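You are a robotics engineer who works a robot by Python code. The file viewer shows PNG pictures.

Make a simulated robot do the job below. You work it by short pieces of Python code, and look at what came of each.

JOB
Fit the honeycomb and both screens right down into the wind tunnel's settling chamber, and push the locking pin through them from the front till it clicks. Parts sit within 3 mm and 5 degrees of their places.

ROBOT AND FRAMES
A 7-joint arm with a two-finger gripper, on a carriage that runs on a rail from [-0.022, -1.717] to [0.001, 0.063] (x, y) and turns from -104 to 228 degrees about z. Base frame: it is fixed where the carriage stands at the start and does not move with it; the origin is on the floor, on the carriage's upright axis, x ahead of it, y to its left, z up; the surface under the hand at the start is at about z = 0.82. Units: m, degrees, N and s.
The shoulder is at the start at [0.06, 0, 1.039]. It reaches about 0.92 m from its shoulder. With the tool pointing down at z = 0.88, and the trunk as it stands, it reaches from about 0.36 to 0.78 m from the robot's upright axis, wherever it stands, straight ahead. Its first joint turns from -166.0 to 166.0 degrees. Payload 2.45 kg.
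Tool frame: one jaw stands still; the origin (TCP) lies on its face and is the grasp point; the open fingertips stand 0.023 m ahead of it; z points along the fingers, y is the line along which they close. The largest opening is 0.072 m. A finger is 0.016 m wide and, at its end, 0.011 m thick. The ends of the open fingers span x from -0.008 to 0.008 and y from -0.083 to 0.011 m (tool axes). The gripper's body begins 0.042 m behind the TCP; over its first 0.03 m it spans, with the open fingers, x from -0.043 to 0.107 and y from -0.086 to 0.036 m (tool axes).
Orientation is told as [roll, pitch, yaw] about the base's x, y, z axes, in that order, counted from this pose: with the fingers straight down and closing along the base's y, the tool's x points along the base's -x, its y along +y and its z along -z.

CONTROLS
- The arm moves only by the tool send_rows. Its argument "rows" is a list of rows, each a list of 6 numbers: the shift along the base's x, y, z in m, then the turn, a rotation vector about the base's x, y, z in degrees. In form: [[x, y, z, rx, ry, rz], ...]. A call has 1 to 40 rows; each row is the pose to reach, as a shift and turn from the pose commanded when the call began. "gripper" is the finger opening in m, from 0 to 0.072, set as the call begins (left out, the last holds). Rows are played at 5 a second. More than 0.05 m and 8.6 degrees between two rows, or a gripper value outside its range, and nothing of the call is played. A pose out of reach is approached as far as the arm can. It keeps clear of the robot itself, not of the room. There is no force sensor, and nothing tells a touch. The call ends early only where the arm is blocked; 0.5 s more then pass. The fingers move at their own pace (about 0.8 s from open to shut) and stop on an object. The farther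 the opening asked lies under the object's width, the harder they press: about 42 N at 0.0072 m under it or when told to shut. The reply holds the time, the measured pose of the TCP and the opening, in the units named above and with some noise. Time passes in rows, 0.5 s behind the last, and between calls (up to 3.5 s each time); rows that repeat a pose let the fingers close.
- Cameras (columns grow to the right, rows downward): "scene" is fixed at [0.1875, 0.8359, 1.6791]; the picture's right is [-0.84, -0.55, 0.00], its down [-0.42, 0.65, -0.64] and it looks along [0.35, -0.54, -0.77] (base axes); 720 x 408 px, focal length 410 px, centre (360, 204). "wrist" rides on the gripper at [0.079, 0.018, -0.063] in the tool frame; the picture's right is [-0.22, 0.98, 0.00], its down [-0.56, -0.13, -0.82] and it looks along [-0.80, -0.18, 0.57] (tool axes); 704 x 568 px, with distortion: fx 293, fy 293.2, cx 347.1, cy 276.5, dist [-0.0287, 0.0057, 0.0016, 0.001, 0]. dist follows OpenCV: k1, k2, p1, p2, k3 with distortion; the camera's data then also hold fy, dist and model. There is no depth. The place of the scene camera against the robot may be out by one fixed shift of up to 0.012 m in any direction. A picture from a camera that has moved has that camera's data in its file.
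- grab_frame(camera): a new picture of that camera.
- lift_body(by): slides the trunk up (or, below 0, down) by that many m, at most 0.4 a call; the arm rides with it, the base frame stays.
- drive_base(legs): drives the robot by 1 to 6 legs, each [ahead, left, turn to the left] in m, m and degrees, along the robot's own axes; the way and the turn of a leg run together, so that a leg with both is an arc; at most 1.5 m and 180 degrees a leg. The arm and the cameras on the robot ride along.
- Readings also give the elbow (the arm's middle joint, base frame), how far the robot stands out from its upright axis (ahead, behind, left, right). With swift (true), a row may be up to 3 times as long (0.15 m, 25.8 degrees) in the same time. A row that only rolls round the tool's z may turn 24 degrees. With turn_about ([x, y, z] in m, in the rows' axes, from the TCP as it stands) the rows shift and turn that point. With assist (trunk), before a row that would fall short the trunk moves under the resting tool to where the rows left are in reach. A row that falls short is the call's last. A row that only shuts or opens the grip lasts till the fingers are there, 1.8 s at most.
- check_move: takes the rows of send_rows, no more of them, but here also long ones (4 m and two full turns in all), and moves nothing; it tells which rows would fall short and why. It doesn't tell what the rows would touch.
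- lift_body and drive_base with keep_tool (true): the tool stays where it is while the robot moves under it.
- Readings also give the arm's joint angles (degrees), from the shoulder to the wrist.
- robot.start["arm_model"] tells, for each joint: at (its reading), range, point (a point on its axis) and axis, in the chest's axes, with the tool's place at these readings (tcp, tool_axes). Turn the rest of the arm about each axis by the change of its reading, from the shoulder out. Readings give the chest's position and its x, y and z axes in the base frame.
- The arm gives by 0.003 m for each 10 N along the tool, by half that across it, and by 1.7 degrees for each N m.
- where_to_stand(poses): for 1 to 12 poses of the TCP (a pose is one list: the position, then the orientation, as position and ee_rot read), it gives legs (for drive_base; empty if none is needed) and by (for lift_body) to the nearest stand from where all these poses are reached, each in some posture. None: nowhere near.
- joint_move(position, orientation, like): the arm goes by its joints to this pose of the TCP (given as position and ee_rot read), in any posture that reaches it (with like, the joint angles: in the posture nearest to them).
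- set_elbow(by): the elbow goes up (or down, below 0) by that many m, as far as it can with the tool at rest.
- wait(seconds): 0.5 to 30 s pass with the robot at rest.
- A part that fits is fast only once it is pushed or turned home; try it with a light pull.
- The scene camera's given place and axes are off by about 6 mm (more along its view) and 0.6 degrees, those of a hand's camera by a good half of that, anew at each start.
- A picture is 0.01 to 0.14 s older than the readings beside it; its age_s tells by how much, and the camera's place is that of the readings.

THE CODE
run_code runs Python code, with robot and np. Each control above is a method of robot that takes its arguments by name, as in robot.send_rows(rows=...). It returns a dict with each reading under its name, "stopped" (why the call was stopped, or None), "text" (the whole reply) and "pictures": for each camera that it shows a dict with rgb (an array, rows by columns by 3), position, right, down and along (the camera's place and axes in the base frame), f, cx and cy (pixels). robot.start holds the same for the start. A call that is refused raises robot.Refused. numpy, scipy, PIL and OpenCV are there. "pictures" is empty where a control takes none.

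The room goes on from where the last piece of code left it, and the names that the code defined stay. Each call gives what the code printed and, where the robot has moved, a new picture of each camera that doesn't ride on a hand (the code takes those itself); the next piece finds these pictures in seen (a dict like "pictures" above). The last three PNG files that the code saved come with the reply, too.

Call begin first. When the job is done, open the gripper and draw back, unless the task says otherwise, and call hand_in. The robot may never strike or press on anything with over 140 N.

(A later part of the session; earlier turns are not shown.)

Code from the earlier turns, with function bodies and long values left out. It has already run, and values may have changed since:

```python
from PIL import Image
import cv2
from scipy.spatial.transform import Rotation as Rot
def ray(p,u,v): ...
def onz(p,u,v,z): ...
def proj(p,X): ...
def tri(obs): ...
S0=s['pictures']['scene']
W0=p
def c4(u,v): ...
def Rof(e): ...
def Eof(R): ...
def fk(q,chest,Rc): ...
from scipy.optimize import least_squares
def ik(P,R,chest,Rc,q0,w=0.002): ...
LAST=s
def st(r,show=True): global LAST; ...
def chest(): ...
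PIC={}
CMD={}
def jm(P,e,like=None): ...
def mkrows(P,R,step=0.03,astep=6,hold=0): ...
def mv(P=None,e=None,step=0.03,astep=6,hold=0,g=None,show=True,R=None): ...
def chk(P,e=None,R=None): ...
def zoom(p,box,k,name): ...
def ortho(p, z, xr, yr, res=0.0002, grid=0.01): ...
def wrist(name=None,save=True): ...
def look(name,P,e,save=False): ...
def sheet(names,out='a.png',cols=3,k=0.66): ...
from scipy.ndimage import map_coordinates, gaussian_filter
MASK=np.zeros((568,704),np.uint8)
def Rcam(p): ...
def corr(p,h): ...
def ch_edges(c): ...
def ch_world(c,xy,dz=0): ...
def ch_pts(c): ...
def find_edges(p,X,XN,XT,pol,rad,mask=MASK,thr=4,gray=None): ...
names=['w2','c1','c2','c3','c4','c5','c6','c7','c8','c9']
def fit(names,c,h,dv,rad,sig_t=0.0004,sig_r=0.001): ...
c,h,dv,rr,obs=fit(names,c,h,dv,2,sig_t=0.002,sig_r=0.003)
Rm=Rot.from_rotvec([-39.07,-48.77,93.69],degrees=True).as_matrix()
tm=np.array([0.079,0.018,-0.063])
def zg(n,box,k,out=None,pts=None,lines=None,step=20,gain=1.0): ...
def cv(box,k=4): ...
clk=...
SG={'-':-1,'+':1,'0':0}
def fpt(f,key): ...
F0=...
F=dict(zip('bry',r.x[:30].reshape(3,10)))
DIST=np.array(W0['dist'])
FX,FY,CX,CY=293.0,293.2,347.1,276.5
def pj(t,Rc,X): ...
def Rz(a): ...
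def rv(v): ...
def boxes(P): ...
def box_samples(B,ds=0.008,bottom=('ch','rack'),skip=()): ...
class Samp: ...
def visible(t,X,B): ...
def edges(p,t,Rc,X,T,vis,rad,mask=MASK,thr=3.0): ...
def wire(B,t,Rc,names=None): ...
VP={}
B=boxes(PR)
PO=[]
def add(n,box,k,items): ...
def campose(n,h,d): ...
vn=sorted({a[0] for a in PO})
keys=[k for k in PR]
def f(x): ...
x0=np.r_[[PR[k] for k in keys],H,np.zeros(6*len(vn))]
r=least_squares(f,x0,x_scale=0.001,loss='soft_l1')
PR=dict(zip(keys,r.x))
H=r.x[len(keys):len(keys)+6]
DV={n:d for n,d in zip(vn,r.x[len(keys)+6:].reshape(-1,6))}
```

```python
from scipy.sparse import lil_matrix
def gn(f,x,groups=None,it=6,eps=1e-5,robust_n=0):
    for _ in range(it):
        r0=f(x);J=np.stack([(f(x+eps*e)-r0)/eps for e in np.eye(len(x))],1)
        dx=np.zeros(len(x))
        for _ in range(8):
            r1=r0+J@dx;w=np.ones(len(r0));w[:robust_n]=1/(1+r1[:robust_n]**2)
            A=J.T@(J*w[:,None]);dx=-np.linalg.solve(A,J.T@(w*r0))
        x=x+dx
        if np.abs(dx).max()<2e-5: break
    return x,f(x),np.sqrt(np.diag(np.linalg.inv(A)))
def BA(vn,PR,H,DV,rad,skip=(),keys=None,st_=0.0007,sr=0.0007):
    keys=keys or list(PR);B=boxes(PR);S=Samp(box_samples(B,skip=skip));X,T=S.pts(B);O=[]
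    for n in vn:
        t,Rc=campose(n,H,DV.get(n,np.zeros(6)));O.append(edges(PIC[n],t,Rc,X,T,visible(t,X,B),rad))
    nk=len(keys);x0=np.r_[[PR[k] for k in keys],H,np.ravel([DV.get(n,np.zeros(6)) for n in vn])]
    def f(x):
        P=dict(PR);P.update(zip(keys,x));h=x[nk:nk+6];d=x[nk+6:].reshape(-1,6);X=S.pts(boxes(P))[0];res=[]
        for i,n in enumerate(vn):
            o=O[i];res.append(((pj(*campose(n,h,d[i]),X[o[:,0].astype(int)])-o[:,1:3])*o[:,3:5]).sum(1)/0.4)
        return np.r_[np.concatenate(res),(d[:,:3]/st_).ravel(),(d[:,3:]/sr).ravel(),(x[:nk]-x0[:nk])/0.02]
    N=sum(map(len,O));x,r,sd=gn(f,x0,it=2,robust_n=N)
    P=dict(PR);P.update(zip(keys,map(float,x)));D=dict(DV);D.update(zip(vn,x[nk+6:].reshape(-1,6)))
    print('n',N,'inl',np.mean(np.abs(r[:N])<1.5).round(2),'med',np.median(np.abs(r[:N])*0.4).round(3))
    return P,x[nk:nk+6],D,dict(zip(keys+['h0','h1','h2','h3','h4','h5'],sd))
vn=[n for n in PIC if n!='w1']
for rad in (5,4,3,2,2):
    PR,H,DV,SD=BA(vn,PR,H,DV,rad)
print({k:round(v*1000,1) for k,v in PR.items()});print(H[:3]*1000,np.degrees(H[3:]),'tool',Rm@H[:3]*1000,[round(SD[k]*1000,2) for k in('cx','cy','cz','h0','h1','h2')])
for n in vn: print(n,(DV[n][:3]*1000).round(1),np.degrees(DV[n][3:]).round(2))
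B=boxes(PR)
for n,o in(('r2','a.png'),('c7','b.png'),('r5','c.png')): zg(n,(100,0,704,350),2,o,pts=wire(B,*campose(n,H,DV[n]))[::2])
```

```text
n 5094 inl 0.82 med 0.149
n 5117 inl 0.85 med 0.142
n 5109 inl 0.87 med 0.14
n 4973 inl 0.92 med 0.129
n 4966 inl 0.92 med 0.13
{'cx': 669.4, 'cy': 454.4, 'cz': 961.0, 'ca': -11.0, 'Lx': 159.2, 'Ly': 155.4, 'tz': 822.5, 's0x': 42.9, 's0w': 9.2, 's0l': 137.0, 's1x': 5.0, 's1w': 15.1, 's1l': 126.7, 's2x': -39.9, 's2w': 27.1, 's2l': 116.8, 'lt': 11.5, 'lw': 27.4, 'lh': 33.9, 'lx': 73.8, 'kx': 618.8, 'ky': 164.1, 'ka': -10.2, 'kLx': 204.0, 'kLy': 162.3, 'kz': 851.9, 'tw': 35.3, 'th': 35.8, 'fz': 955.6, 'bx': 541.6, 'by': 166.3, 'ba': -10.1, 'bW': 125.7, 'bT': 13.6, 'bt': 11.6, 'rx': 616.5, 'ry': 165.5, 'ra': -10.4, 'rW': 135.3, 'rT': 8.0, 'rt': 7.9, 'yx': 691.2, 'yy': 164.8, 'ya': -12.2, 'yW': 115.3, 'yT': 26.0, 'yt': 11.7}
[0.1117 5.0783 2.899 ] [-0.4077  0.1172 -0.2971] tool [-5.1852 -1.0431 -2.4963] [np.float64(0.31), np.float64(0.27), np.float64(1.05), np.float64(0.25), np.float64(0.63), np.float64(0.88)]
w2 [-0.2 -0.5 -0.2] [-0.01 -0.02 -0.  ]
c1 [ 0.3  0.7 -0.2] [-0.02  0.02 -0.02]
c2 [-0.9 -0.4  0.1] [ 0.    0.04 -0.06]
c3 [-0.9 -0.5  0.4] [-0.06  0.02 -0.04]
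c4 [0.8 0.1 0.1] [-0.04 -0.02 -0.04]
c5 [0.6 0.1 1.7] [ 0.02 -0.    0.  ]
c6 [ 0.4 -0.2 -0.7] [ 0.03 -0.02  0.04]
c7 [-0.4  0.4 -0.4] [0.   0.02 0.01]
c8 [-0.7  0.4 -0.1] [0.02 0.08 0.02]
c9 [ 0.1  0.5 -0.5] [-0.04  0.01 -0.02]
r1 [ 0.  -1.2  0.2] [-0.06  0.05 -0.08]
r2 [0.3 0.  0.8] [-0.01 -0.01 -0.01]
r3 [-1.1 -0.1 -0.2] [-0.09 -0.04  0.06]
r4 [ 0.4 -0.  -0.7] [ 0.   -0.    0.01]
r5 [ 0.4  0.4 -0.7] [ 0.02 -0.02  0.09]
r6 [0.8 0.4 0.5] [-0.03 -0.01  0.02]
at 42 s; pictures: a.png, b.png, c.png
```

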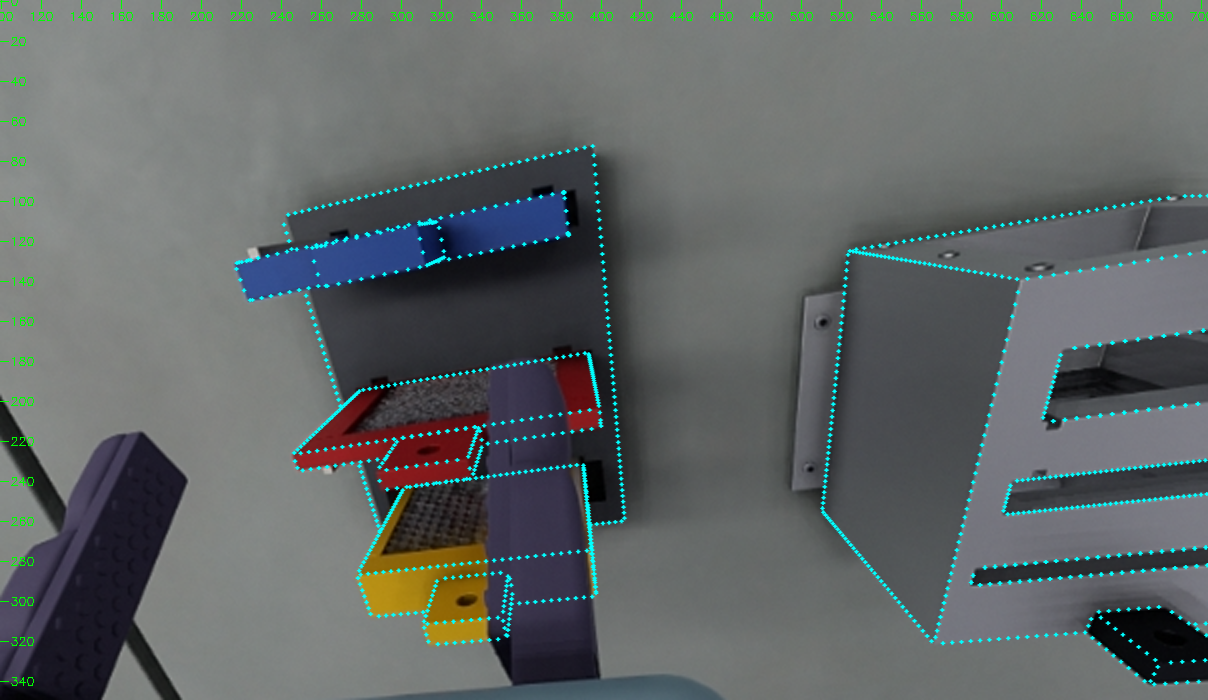

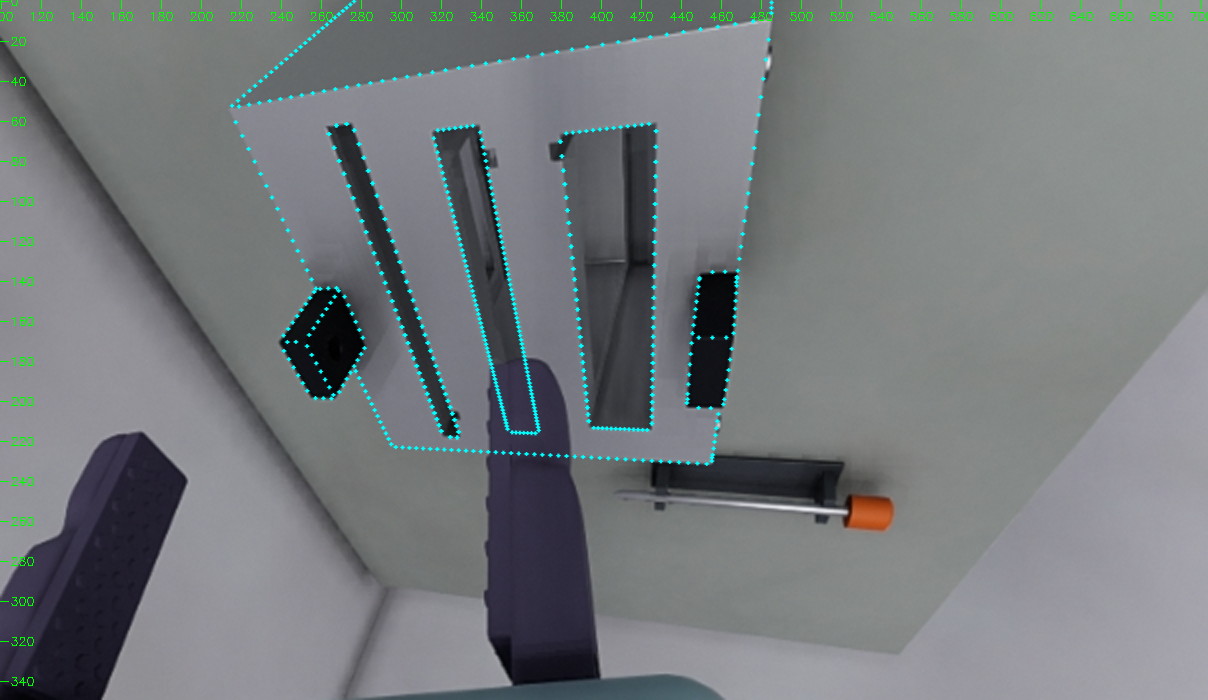

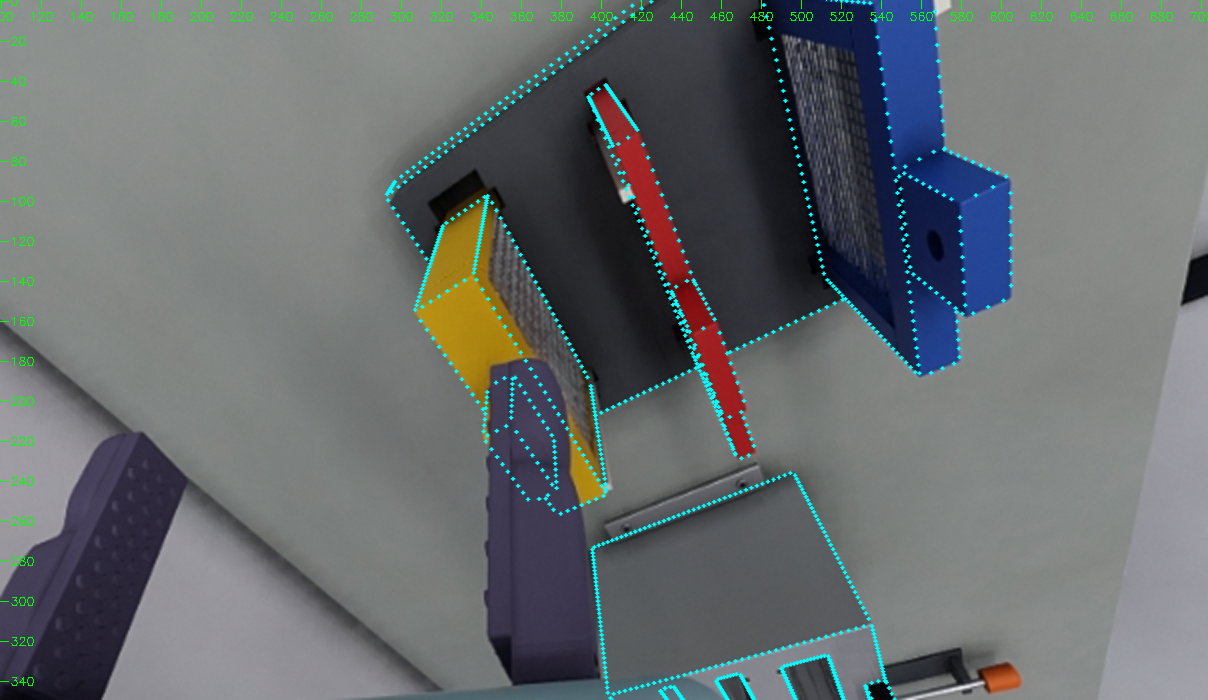

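```python
a=[];b=[];rs=[]
for n in vn:
    p=PIC[n]
    if 'cmdP' not in p: continue
    t,Rc=campose(n,H,DV[n]);Rt=Rcam(p)@Rm.T
    a.append(Rt.T@(t-p['cmdP']));b.append(Rt.T@(t-p['tcp']));rs.append((Rot.from_matrix(Rof(p['rot']).T@Rcam(p)).as_rotvec(degrees=True)))
    print(n,(a[-1]*1000).round(1),(b[-1]*1000).round(1),'world',((t-Rt@(tm+Rm@H[:3])-p['cmdP'])*1000).round(1),((t-Rt@(tm+Rm@H[:3])-p['tcp'])*1000).round(1))
print(np.mean(a,0)*1000,np.std(a,0)*1000,np.mean(b,0)*1000,np.std(b,0)*1000,(tm+Rm@H[:3])*1000,np.mean(rs,0))
Rm=Rot.from_rotvec(np.mean(rs,0),degrees=True).as_matrix()
TC=tm+Rm@H[:3];RC=Rm@rv(H[3:])
L=[pj(TC,RC,np.array(l)) for l in ([[0.008,0,-0.03],[0.008,0,0.023],[0.008,0.011,0.023],[0.008,0.011,-0.03]],[[-0.008,0,-0.03],[-0.008,0,0.023],[0.008,0,0.023]],[[0.008,0,0],[-0.008,0,0]],
  [[0.008,-0.072,-0.03],[0.008,-0.072,0.023],[-0.008,-0.072,0.023],[-0.008,-0.072,-0.03]],[[0.008,-0.072,0.023],[0.008,-0.083,0.023]])]
zg('c8',(50,150,430,380),3,'a.png',lines=L,gain=1.5);
```

```text
c4 [ 71.8  16.7 -68.4] [ 73.   15.3 -67. ] world [-3.4  0.2  0.9] [-1.6  1.6  0.6]
c5 [ 73.   16.3 -67.4] [ 71.2  16.6 -66.2] world [-1.6  0.7  1.3] [-2.7  0.4 -0.5]
c6 [ 72.7  17.3 -66.9] [ 71.8  16.6 -66.9] world [-1.4  0.7  1. ] [-1.5  1.8  0.9]
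c7 [ 73.7  18.2 -66.7] [ 71.6  16.6 -65.9] world [-1.5  0.1  0.9] [0.2 2.2 0.5]
c8 [ 74.2  17.3 -66.4] [ 73.7  17.6 -66.3] world [-0.5 -0.1  0.9] [-0.3  0.5  0.8]
c9 [ 75.1  15.8 -65.9] [ 74.7  16.3 -67.4] world [-1.2 -1.1  0.5] [-0.7 -0.6  2. ]
r1 [ 74.2  18.4 -66.8] [ 74.5  17.3 -66.9] world [-0.3  1.5  1.4] [-0.6  0.4  1.5]
r2 [ 75.5  17.  -65.6] [ 75.   16.9 -66.7] world [-1.5  0.1  0.8] [-0.6 -0.   1.6]
r3 [ 74.9  17.3 -65.5] [ 74.7  17.6 -66.3] world [-0.9  0.4  0.5] [-0.4  0.7  1.1]
r4 [ 76.7  18.  -64.5] [ 75.   17.7 -66. ] world [-3.   1.   0.3] [-0.9  0.7  0.9]
r5 [ 72.1  18.1 -67.3] [ 73.   17.  -66.4] world [-0.4  2.2  1.5] [0.3 0.9 0.7]
r6 [ 72.7  18.  -68.2] [ 72.2  16.8 -66.7] world [-1.1  1.6  2.5] [0.1 1.8 0.9]
[ 73.8673  17.3692 -66.6318] [1.421  0.7767 1.0875] [ 73.3564  16.8616 -66.5423] [1.3575 0.6345 0.4394] [ 73.8148  16.9569 -65.4963] [-39.0419 -48.7336  93.6766]
at 42 s; pictures: a.png
```

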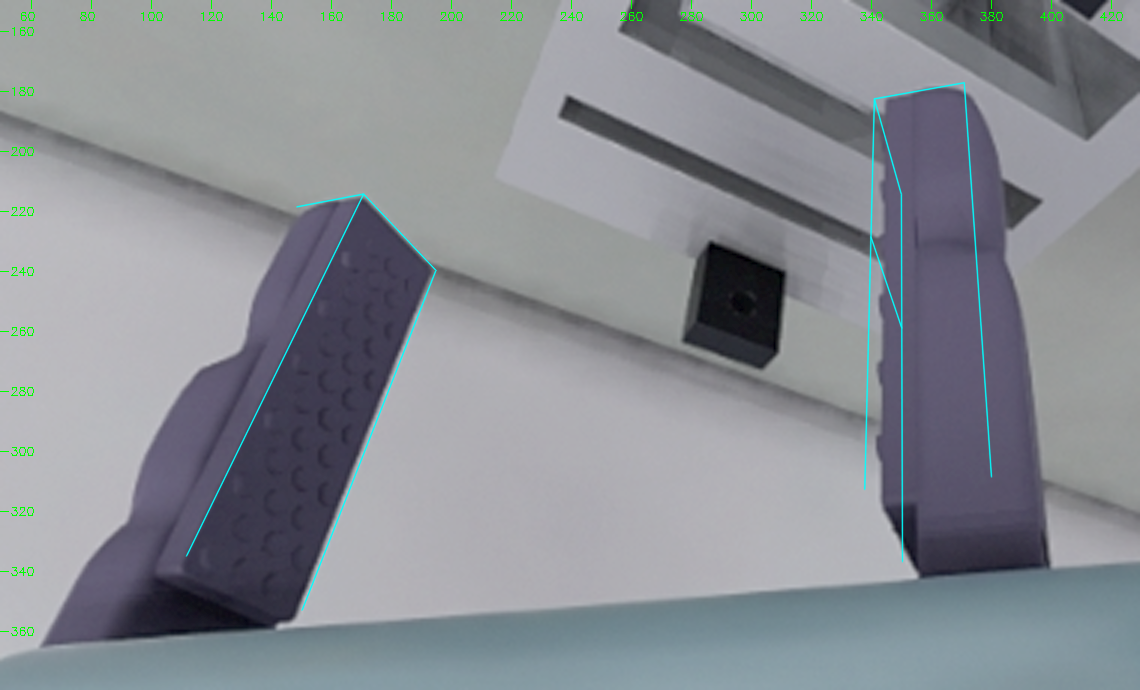

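```python
def CP(n): return campose(n,H,DV.get(n,np.zeros(6)))
def ray2(t,Rc,u,v):
    K=np.array([[FX,0,CX],[0,FY,CY],[0,0,1]]);x,y=cv2.undistortPoints(np.array([[[u,v]]],float),K,DIST)[0,0]
    d=Rc@[x,y,1];return t,d/np.linalg.norm(d)
def onface(n,uv,box,ax,sg,B_=None):
    o,R,hs=(B_ or B)[box];t,d=ray2(*CP(n),*uv);a=(t-o)@R;dd=d@R
    l=a+dd*(sg*hs[ax]-a[ax])/dd[ax];return l*1000, (l[2]+hs[2])*1000, o+R@l
print(onface('c9',cv((0,0),2)(763,253),'lugF',0,-1))
print(onface('c8',cv((50,150),3)(742,303),'lugB',0,-1))
print(onface('r1',cv((210,50))(351,537),'btab',0,-1))
print(onface('r1',cv((210,50))(463,836),'rtab',0,-1))
print(onface('r3',cv((170,0))(587,959),'ytab',0,-1))
q0=np.array(LAST['joint angles'])
for P,e in (([0.694,0.183,0.985],[0,15,0]),([0.694,0.183,1.06],[0,15,0]),([0.694,0.183,1.12],[0,15,0]),([0.694,0.183,1.17],[0,8,0]),([0.627,0.437,1.125],[0,15,180]),([0.627,0.437,0.99],[0,15,180]),([0.621,0.183,0.985],[0,25,0]),([0.621,0.183,1.17],[0,25,0]),([0.708,0.436,1.125],[0,25,180]),([0.708,0.436,1.16],[0,25,180])):
    qq,e1,e2=ik(np.array(P),Rof(e),*chest(),np.array([5,50,-15,50,-25,100,-50 if e[2]==0 else -150.]));print(P,e,qq.round(0),round(e1,1),round(e2,1))
```

```text
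(array([-5.7636,  0.1095,  3.1976]), np.float64(20.131306464802147), array([0.5898, 0.4554, 0.9811]))
(array([-5.7636, -0.312 ,  3.6617]), np.float64(20.595443276658038), array([0.7374, 0.4534, 0.9816]))
(array([-5.8153,  0.0673,  2.8073]), np.float64(20.71964206311707), array([0.5358, 0.1664, 0.9763]))
(array([-3.9256, -0.1327,  2.7998]), np.float64(20.712054666453867), array([0.6126, 0.1654, 0.9763]))
(array([-5.8406, -0.157 ,  3.1165]), np.float64(21.028773559886186), array([0.6854, 0.1648, 0.9766]))
[0.694, 0.183, 0.985] [0, 15, 0] [ 11.  63. -17.  49. -15. 102. -31.] 0.0 0.0
[0.694, 0.183, 1.06] [0, 15, 0] [ 11.  60. -18.  42. -23. 116. -37.] 0.0 0.0
[0.694, 0.183, 1.12] [0, 15, 0] [ 12.  60. -18.  31. -32. 133. -45.] 0.0 0.0
[0.694, 0.183, 1.17] [0, 8, 0] [ 12.  54. -19.  34. -29. 127. -42.] 0.0 0.0
[0.627, 0.437, 1.125] [0, 15, 180] [ -10.   44.   -2.   62.  -28.   73. -164.] 0.0 0.0
[0.627, 0.437, 0.99] [0, 15, 180] [  -9.   51.   -0.   72.  -25.   52. -153.] 0.0 0.0
[0.621, 0.183, 0.985] [0, 25, 0] [  8.  56. -18.  67. -15. 102. -33.] 0.0 0.0
[0.621, 0.183, 1.17] [0, 25, 0] [ 10.  48. -17.  49. -40. 140. -51.] 0.0 0.0
[0.708, 0.436, 1.125] [0, 25, 180] [  -8.   54.   -6.   45.  -29.   71. -166.] 0.0 0.0
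[0.708, 0.436, 1.16] [0, 25, 180] [  -8.   54.   -7.   38.  -29.   79. -170.] 0.0 0.0
at 42 s; pictures: none, as the robot has not moved
```

```python
OFF=np.array([-0.0014,0.0006,0.0010]) # seen minus commanded
def locate(n,B_,skip=(),rads=(4,3,2,2),mask=MASK,st_=0.003,sr=0.0015,occ=None,ds=0.005):
    d=np.zeros(6);S=Samp(box_samples(B_,ds,skip=skip));X,T=S.pts(B_)
    for rad in rads:
        t,Rc=campose(n,H,d);o=edges(PIC[n],t,Rc,X,T,visible(t,X,occ or B_),rad,mask)
        f=lambda d:np.r_[((pj(*campose(n,H,d),X[o[:,0].astype(int)])-o[:,1:3])*o[:,3:5]).sum(1)/0.4,d[:3]/st_,d[3:]/sr]
        d,r,sd=gn(f,d,it=2,robust_n=len(o))
    DV[n]=d;t,Rc=campose(n,H,d);Rt=Rc@RC.T;Pt=t-Rt@TC
    print(n,'n',len(o),'med',np.median(np.abs(r[:len(o)])*0.4).round(2),'d',(d[:3]*1000).round(1),np.degrees(d[3:]).round(2),'TCP seen',Pt.round(4),Eof(Rt).round(2),'seen-cmd',((Pt-PIC[n]['cmdP'])*1000).round(1))
    return Pt,Rt
def shot(name,w=0.5):
    st(robot.wait(seconds=w),False);return wrist(name,False)
mv([0.66,0.17,1.10],[0,15,-0.65])
mv([0.697,0.187,1.035],[0,15,-0.65],hold=2)
shot('g1');locate('g1',B)
zg('g1',(100,0,604,380),2,'a.png',pts=wire(B,*CP('g1'))[::2]);
```

```text
t 46.0 pos [0.6605, 0.1686, 1.0996] rot [0.1, 14.9, -0.6] g 0.0721 q [5.0, 52.3, -31.0, 55.6, -13.5, 113.0, -42.0] stop None
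   err mm [ 0.5 -1.4 -0.4] deg [ 0.1  -0.1   0.02]
t 47.1 pos [0.696, 0.1868, 1.0354] rot [0.0, 15.0, -0.6] g 0.0721 q [7.3, 62.6, -29.0, 44.4, -11.4, 113.2, -39.1] stop None
   err mm [-1.  -0.2  0.4] deg [-0.   -0.    0.05]
g1 n 184 med 0.21 d [-0.3  0.3  1.4] [ 0.03  0.11 -0.04] TCP seen [0.6951 0.1869 1.0362] [ 0.13 14.95 -0.59] seen-cmd [-1.9 -0.1  1.2]
at 48 s; pictures: scene, a.png
```

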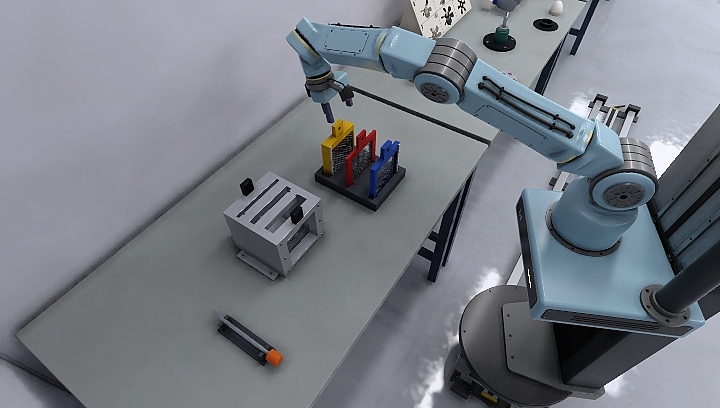

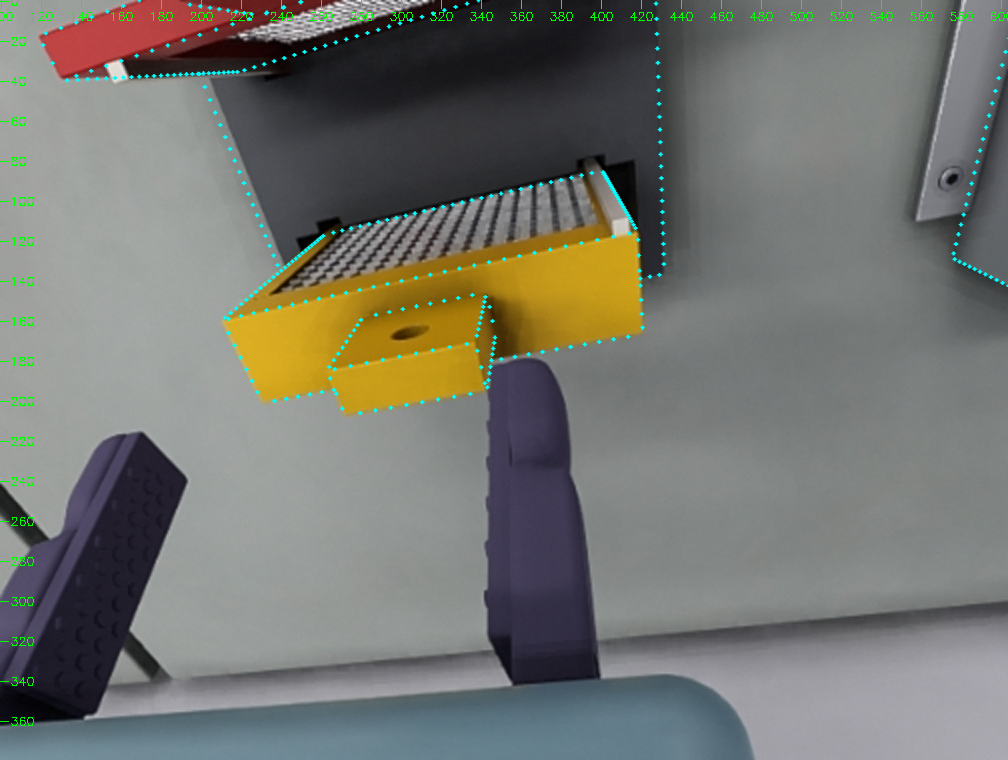

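```python
mv([0.696,0.186,0.9845],step=0.012,hold=1)
mv([0.696,0.1835,0.9845],step=0.012,hold=1)
shot('g2');locate('g2',B)
zg('g2',(60,0,564,380),2,'a.png',pts=wire(B,*CP('g2'))[::2]);
```

```text
t 49.0 pos [0.6954, 0.1846, 0.9867] rot [0.0, 15.0, -0.6] g 0.0721 q [7.0, 65.0, -28.1, 48.2, -6.9, 104.9, -35.9] stop None
   err mm [-0.6 -1.4  2.2] deg [-0.   -0.    0.05]
t 49.5 pos [0.6957, 0.1831, 0.9854] rot [0.0, 15.0, -0.5] g 0.0721 q [7.1, 65.0, -28.1, 48.3, -6.9, 104.8, -36.1] stop None
   err mm [-0.3 -0.4  0.9] deg [0.   0.   0.15]
g2 n 161 med 0.26 d [-0.1  1.   1.1] [-0.02  0.19 -0.04] TCP seen [0.6954 0.183  0.9865] [ 0.07 15.06 -0.63] seen-cmd [-0.6 -0.5  2. ]
at 50 s; pictures: scene, a.png
```

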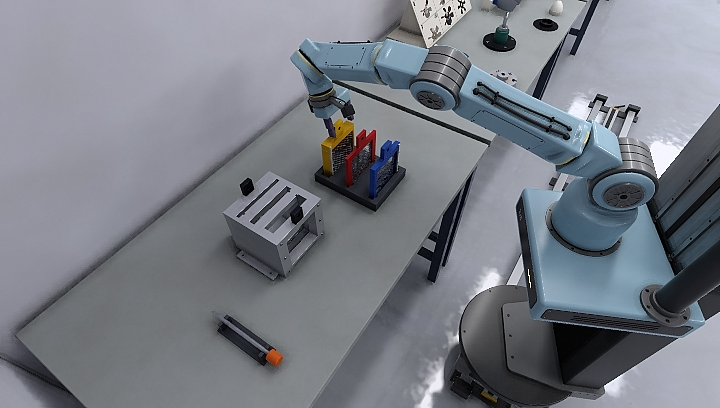

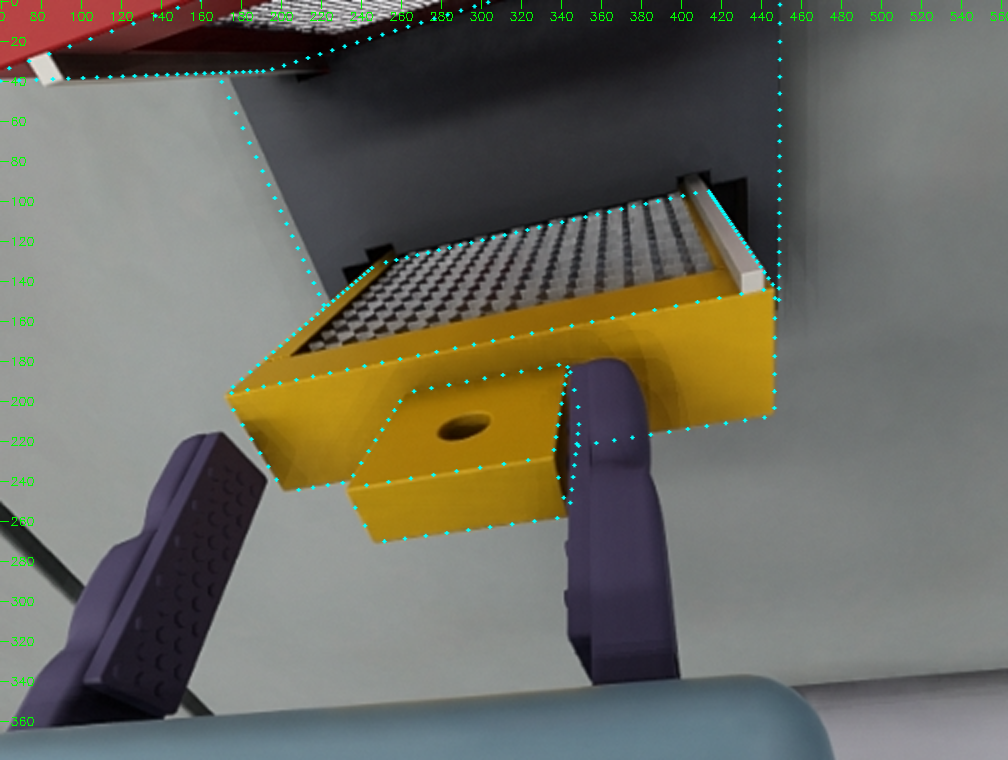

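```python
mv([0.695,0.1823,0.9838],hold=3,g=0.042)
mv(hold=5,g=0.0)
shot('g3');print(LAST['grip_width'])
zg('g3',(60,0,564,380),2,'a.png');
```

```text
t 50.9 pos [0.694, 0.1825, 0.9835] rot [0.0, 14.9, -0.5] g 0.0421 q [7.1, 64.8, -28.1, 48.8, -6.7, 104.3, -36.0] stop None
   err mm [-1.   0.2 -0.3] deg [-0.   -0.1   0.15]
t 52.7 pos [0.6941, 0.1825, 0.9835] rot [0.1, 14.9, -0.5] g 0.0357 q [7.1, 64.8, -28.1, 48.8, -6.7, 104.3, -36.0] stop None
   err mm [-0.9  0.2 -0.3] deg [ 0.1  -0.1   0.12]
0.0357
at 53 s; pictures: scene, a.png
```

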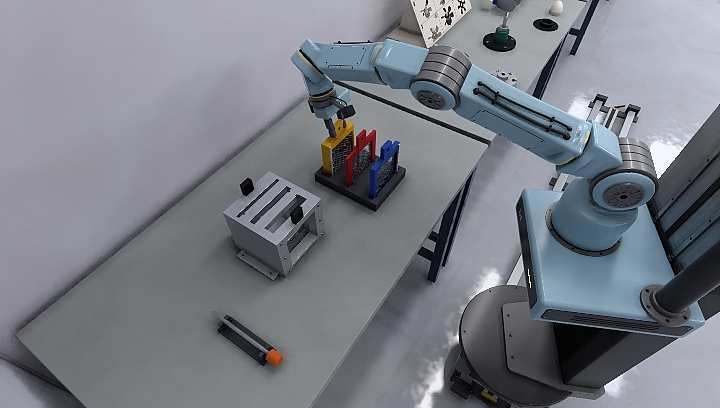

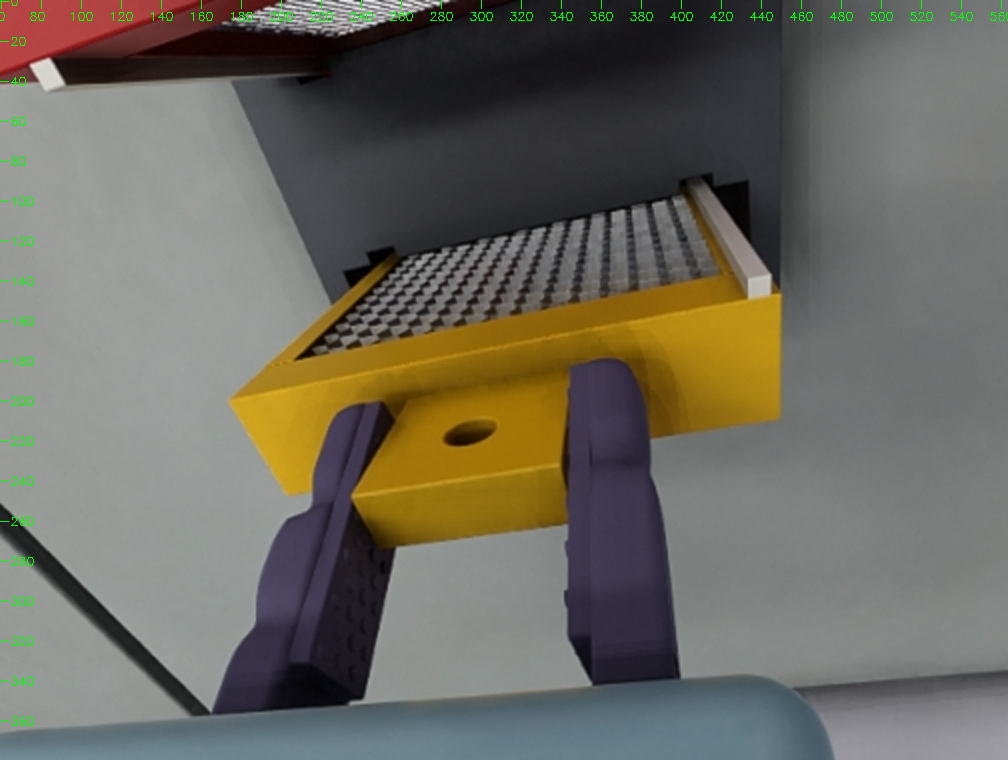

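```python
Bs={k:v for k,v in B.items() if k not in('y','ytab')}
MASKC=np.zeros((568,704),np.uint8)
cv2.fillPoly(MASKC,[np.array([[339,174],[386,174],[403,335],[470,335],[515,568],[0,568],[0,400],[60,360],[158,350],[190,270],[222,196],[256,196],[262,215],[242,250],[262,275],[246,350],[340,340]])],1)
Pg,Rg=locate('g3',B,mask=MASKC)
mv(CMD['P']+[0,0,0.04],step=0.005)
mv(CMD['P']+[0,0,0.04],step=0.01)
shot('g4')
zg('g4',(60,0,564,380),2,'a.png',gain=1.3);
```

```text
g3 n 138 med 0.4 d [-0.5 -1.6  1. ] [ 0.01  0.12 -0.06] TCP seen [0.6945 0.1819 0.9856] [ 0.2  14.99 -0.53] seen-cmd [-0.5 -0.4  1.8]
t 55.3 pos [0.6947, 0.1827, 1.0231] rot [0.1, 15.0, -0.5] g 0.0357 q [7.4, 62.6, -28.2, 46.4, -10.5, 110.2, -38.0] stop None
   err mm [-0.3  0.4 -0.7] deg [ 0.1  -0.    0.12]
t 56.4 pos [0.6935, 0.1816, 1.0628] rot [0.1, 14.9, -0.6] g 0.0357 q [8.2, 60.9, -28.1, 42.4, -15.1, 117.7, -40.9] stop None
   err mm [-1.5 -0.7 -1. ] deg [ 0.1  -0.1   0.02]
at 57 s; pictures: scene, a.png
```

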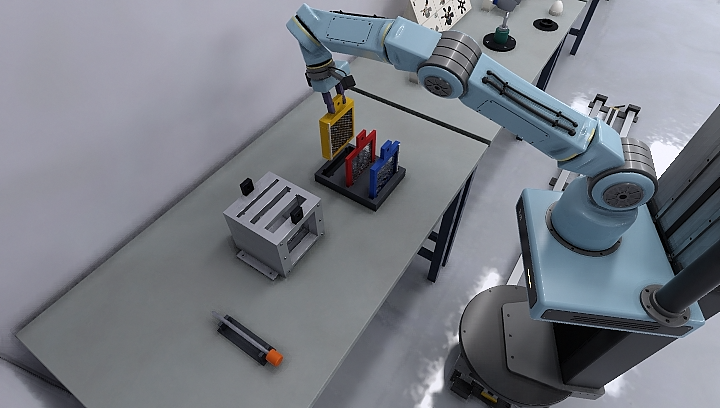

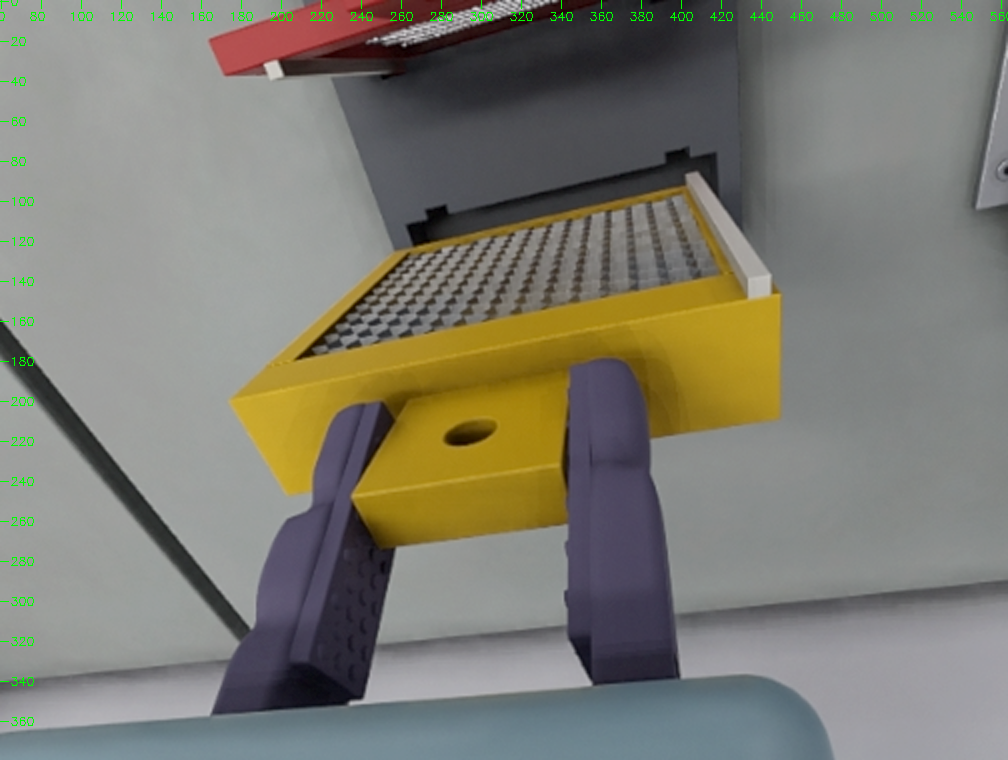

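```python
mv([0.69,0.183,1.12],[0,11,0],step=0.02)
mv([0.675,0.183,1.18],[0,5,0],step=0.02)
mv([0.58,0.30,1.19],[0,8,0],step=0.025)
mv([0.58,0.34,1.18],[0,12,90],step=0.025,astep=6)
chk([0.60,0.40,1.17],[0,15,179.4])
```

```text
t 58.0 pos [0.6903, 0.1832, 1.1198] rot [0.1, 11.1, 0.1] g 0.0357 q [7.6, 55.9, -28.4, 42.6, -17.1, 119.1, -41.7] stop None
   err mm [ 0.3  0.2 -0.2] deg [0.1  0.1  0.08]
t 59.3 pos [0.6762, 0.1829, 1.1811] rot [0.0, 5.4, -0.1] g 0.0357 q [4.5, 48.6, -32.1, 47.4, -15.1, 115.5, -40.8] stop None
   err mm [ 1.2 -0.1  1.1] deg [ 0.   0.4 -0.1]
t 61.2 pos [0.5807, 0.3009, 1.1878] rot [0.3, 8.0, -0.1] g 0.0357 q [-13.0, 38.3, -32.3, 66.3, -13.1, 107.2, -25.8] stop None
   err mm [ 0.7  0.9 -2.2] deg [ 0.3  -0.   -0.14]
t 64.8 pos [0.5795, 0.3393, 1.1796] rot [0.2, 11.9, 89.9] g 0.0357 q [-11.0, 37.8, -13.4, 64.8, -33.5, 100.4, -95.5] stop None
   err mm [-0.5 -0.7 -0.4] deg [ 0.1   0.2  -0.14]
every row is in reach
at 65 s; pictures: scene
```

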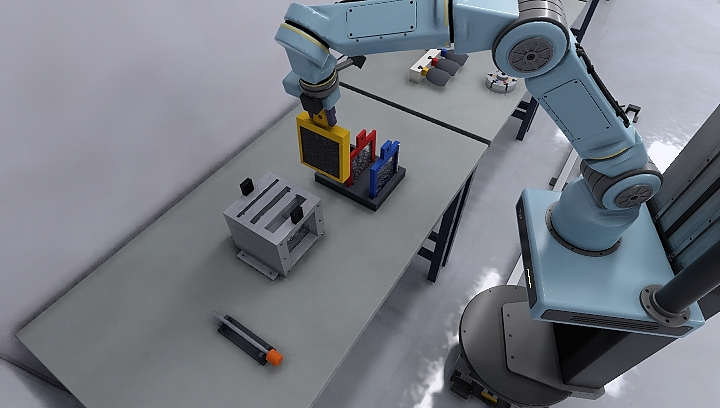

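```python
mv([0.60,0.40,1.175],[0,15,179.4],step=0.025)
mv([0.6275,0.4365,1.165],[0,15,179.4],step=0.02,hold=2)
shot('h1')
def fboxes(k,P,R,Hf,rib):
    # P: centre of the frame's top face; R its axes; rib=(sx,sy)
    T,W,tt=DIM[k]
    b={'f':(P+R@[0,0,-Hf/2],R,np.array([T,W,Hf])/2),'ftab':(P+R@[0,0,PR['th']/2],R,np.array([tt,PR['tw'],PR['th']])/2)}
    b['rib']=(P+R@[rib[0]*(T/2+0.0018),rib[1]*rib[2],-Hf/2],R,np.array([0.0036,0.004,Hf])/2)
    return b
DIM={k:(PR[k+'T'],PR[k+'W'],PR[k+'t']) for k in 'bry'}
def fit_held(n,k,Pf,Rf,Hf,rib,mask=MASKC,rads=(5,3,2,2),freeH=True,sp=0.002,sr=0.01):
    x=np.r_[np.zeros(6),Hf]
    mk=lambda x:fboxes(k,Pf+x[:3],rv(x[3:6])@Rf,x[6],rib)
    S=Samp(box_samples(mk(x),0.003,bottom=('f',),skip=('rib',)))
    for rad in rads:
        X,T=S.pts(mk(x));o=edges(PIC[n],TC,RC,X,T,visible(TC,X,mk(x)),rad,mask)
        f=lambda x:np.r_[((pj(TC,RC,S.pts(mk(x))[0][o[:,0].astype(int)])-o[:,1:3])*o[:,3:5]).sum(1)/0.4,x[:3]/sp,x[3:6]/sr,(x[6]-Hf)/(0.01 if freeH else 1e-5)]
        x,r,sd=gn(f,x,it=2,robust_n=len(o))
    print('held n',len(o),'med',np.median(np.abs(r[:len(o)])*0.4).round(2),'d',(x[:3]*1000).round(2),np.degrees(x[3:6]).round(2),'H',x[6].round(4),'sd',(sd*1000).round(2))
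    return Pf+x[:3],rv(x[3:6])@Rf,x[6]
Pf0=Rg.T@(np.array([PR['yx'],PR['yy'],PR['fz']])-Pg);Rf0=Rg.T@Rz(PR['ya'])
RIB={'y':(-1,1,0.054)}
Pf,Rf,Hf=fit_held('g4','y',Pf0,Rf0,0.126,RIB['y'])
Pf,Rf,Hf=fit_held('h1','y',Pf0,Rf0,0.126,RIB['y'])
zg('h1',(140,0,520,300),3,'a.png',gain=1.3,pts=wire(fboxes('y',Pf,Rf,Hf,RIB['y']),TC,RC)[::2]);zg('h1',(140,0,520,300),3,'b.png',gain=1.3);
```

```text
t 68.2 pos [0.5998, 0.4002, 1.174] rot [0.0, 14.9, 179.6] g 0.0002 q [-2.2, 35.8, 9.0, 69.4, -36.1, 75.0, -161.2] stop None
   err mm [-0.2  0.2 -1. ] deg [0.  0.1 0.2]
t 69.4 pos [0.6267, 0.4371, 1.164] rot [0.1, 14.7, 179.5] g 0.0002 q [-5.1, 43.5, 8.2, 56.5, -38.6, 81.5, -163.1] stop None
   err mm [-0.8  0.6 -1. ] deg [-0.09  0.3   0.07]
held n 157 med 0.12 d [-0.21 -0.1   0.14] [ 0.05  0.08 -0.19] H 0.1254 sd [0.07 0.07 0.08 2.33 1.09 1.53 0.98]
held n 46 med 0.19 d [ 0.34 -1.27 -1.68] [-0.76  0.62  0.06] H 0.1346 sd [0.2  0.1  0.32 3.91 5.   2.15 3.93]
at 70 s; pictures: scene, a.png, b.png
```

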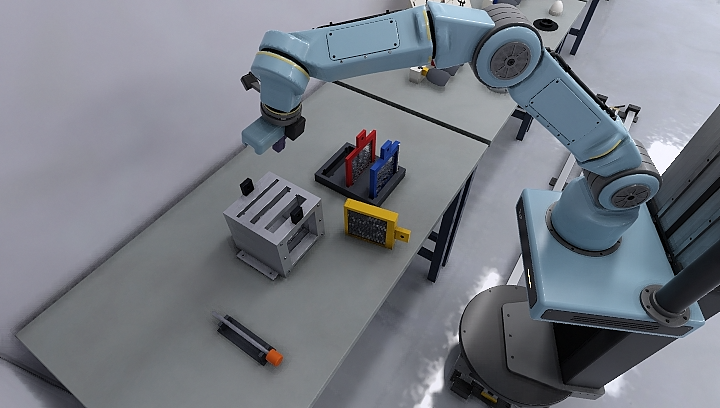

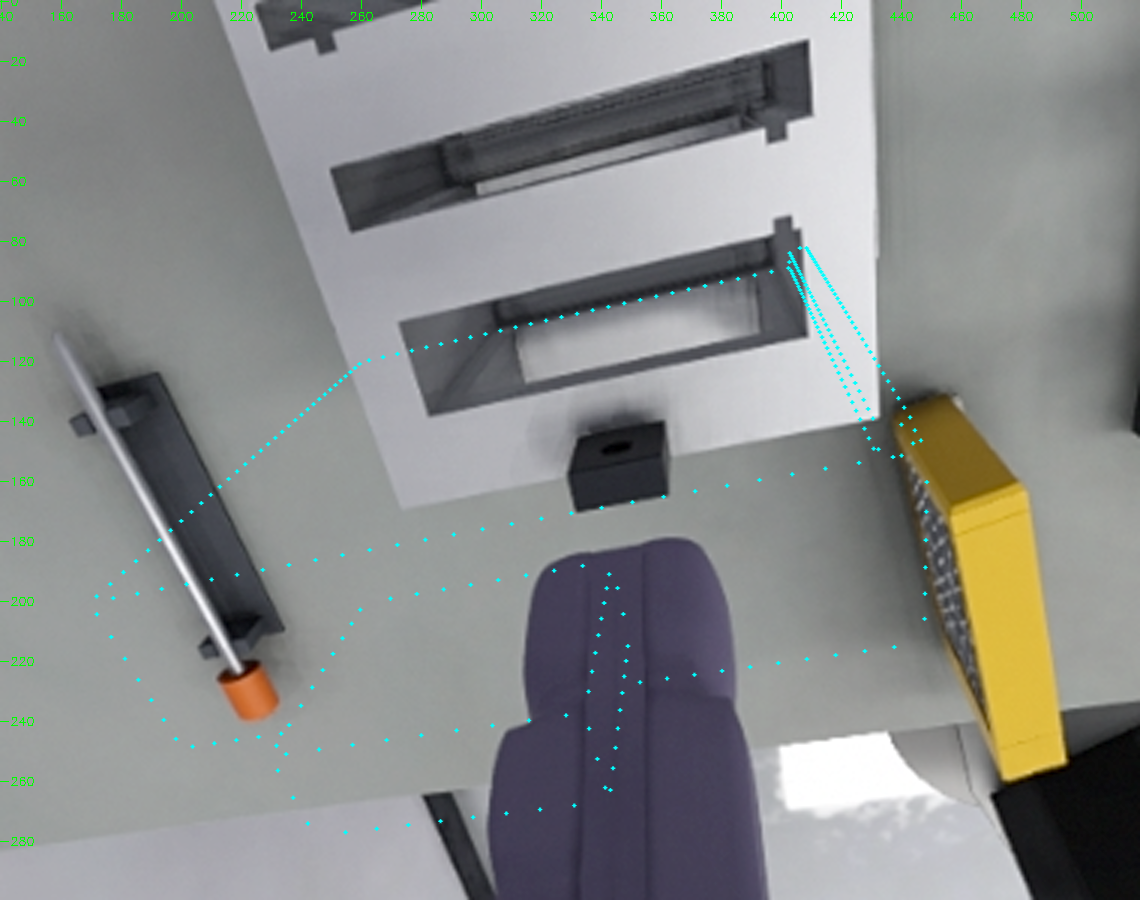

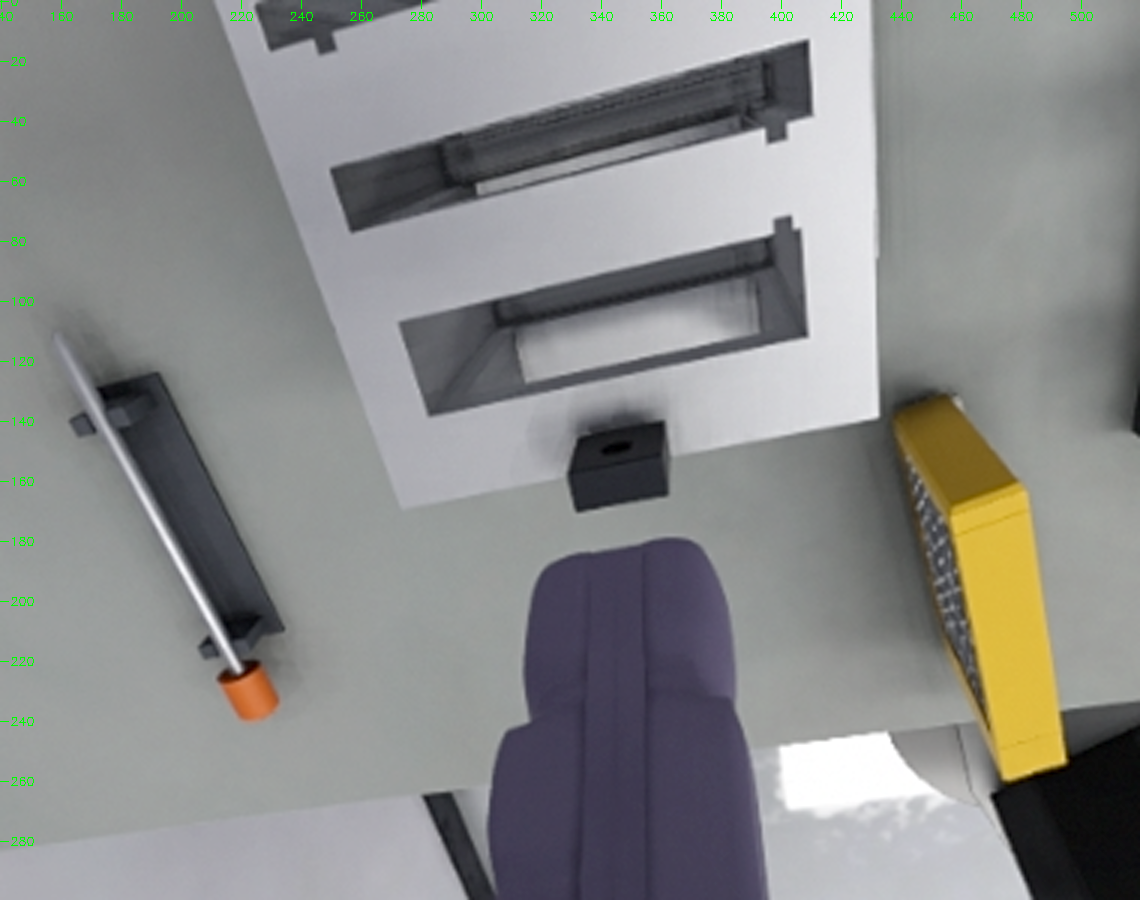

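```python
import os
print(sorted(os.listdir('.')))
im=Image.fromarray(seen['scene']['rgb']);im.crop((210,110,450,300)).resize((1200,950),Image.BICUBIC).save('a.png')
```

```text
['.link', '.mark', '.new', '.shown', 'a.png', 'b.png', 'c.png', 'c1.png', 'c2.png', 'c3.png', 'now.json', 'pics', 'printed.txt', 'w.png', 'w1.png', 'w2.png']
at 70 s; pictures: a.png
```

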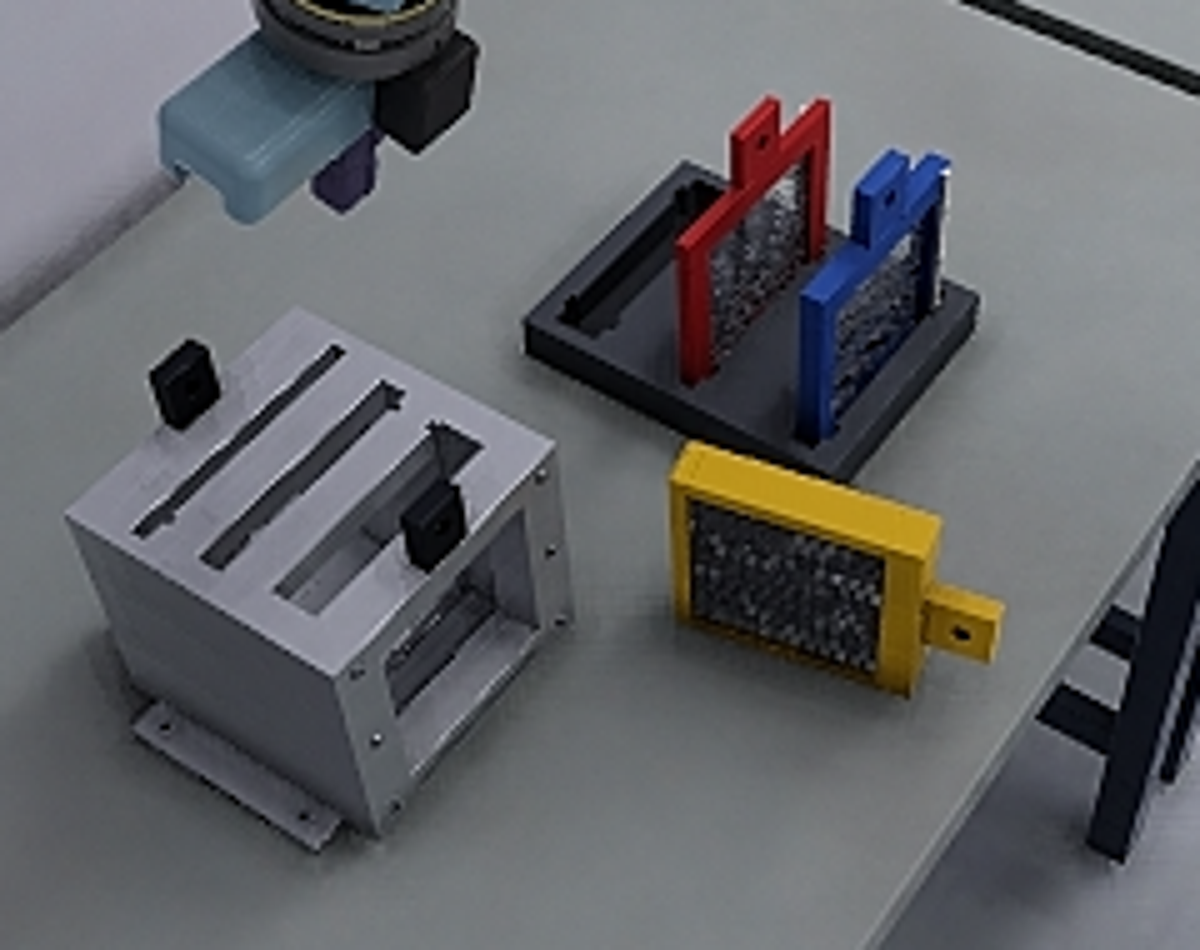

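```python
L=sorted(os.listdir('pics'));print(L[-14:])
```

```text
['114_wrist.json', '114_wrist.png', '115_scene.json', '115_scene.png', '119_wrist.json', '119_wrist.png', '120_scene.json', '120_scene.png', '126_scene.json', '126_scene.png', '130_wrist.json', '130_wrist.png', '131_scene.json', '131_scene.png']
at 70 s; pictures: none, as the robot has not moved
```

```python
a=Image.open('pics/126_scene.png').crop((270,60,390,200)).resize((720,840),Image.BICUBIC)
b=Image.open('pics/120_scene.png').crop((280,40,400,180)).resize((720,840),Image.BICUBIC)
Image.fromarray(np.hstack([np.array(b.convert('RGB')),np.array(a.convert('RGB'))])).save('a.png')
Rt=Rof([0,12,90]);Pt=np.array([0.58,0.34,1.18])
Pf,Rf,Hf=fit_held('g4','y',Pf0,Rf0,0.126,RIB['y'])
for nm,l in dict(TL=(-0.013,0.058,0),TR=(-0.013,-0.058,0),TL2=(0.013,0.058,0),TR2=(0.013,-0.058,0),BL=(0.013,0.058,-0.126),BR=(0.013,-0.058,-0.126),hole=(0.006,0,0.021)).items():
    X=Pt+Rt@(Pf+Rf@l);print(nm,X,(proj(S0,X)[0]-[270,60])*6+[720,0])
print('tcp',(proj(S0,Pt)[0]-[270,60])*6+[720,0], Pf, Rf)
for nm,l in dict(FL=(-1,1,1),FR=(-1,-1,1),BL=(1,1,1)).items(): print(nm,(proj(S0,B['ch'][0]+B['ch'][1]@(B['ch'][2]*l))[0]-[210,110])*5)
```

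```text
held n 157 med 0.12 d [-0.21 -0.1   0.14] [ 0.05  0.08 -0.19] H 0.1254 sd [0.07 0.07 0.08 2.33 1.09 1.53 0.98]
TL [0.5393 0.3256 1.1489] [1208.5776  441.0868]
TR [0.6553 0.3257 1.1493] [927.4552 318.9192]
TL2 [0.5392 0.3515 1.1502] [1163.6014  482.7116]
TR2 [0.6552 0.3517 1.1506] [879.5849 356.335 ]
BL [0.5397 0.3579 1.0244] [1163.1073  757.9516]
BR [0.6557 0.3581 1.0248] [907.9262 632.4633]
hole [0.5972 0.3435 1.171 ] [1028.2686  354.9493]
tcp [1076.0417  345.2425] [-0.0049 -0.0172  0.0299] [[-0.9663  0.0004  0.2573]
 [ 0.0014  1.      0.0034]
 [-0.2573  0.0036 -0.9663]]
FL [335.7358 695.0821]
FR [560.3282 457.8148]
BL [ 63.5351 528.5923]
at 70 s; pictures: a.png
```

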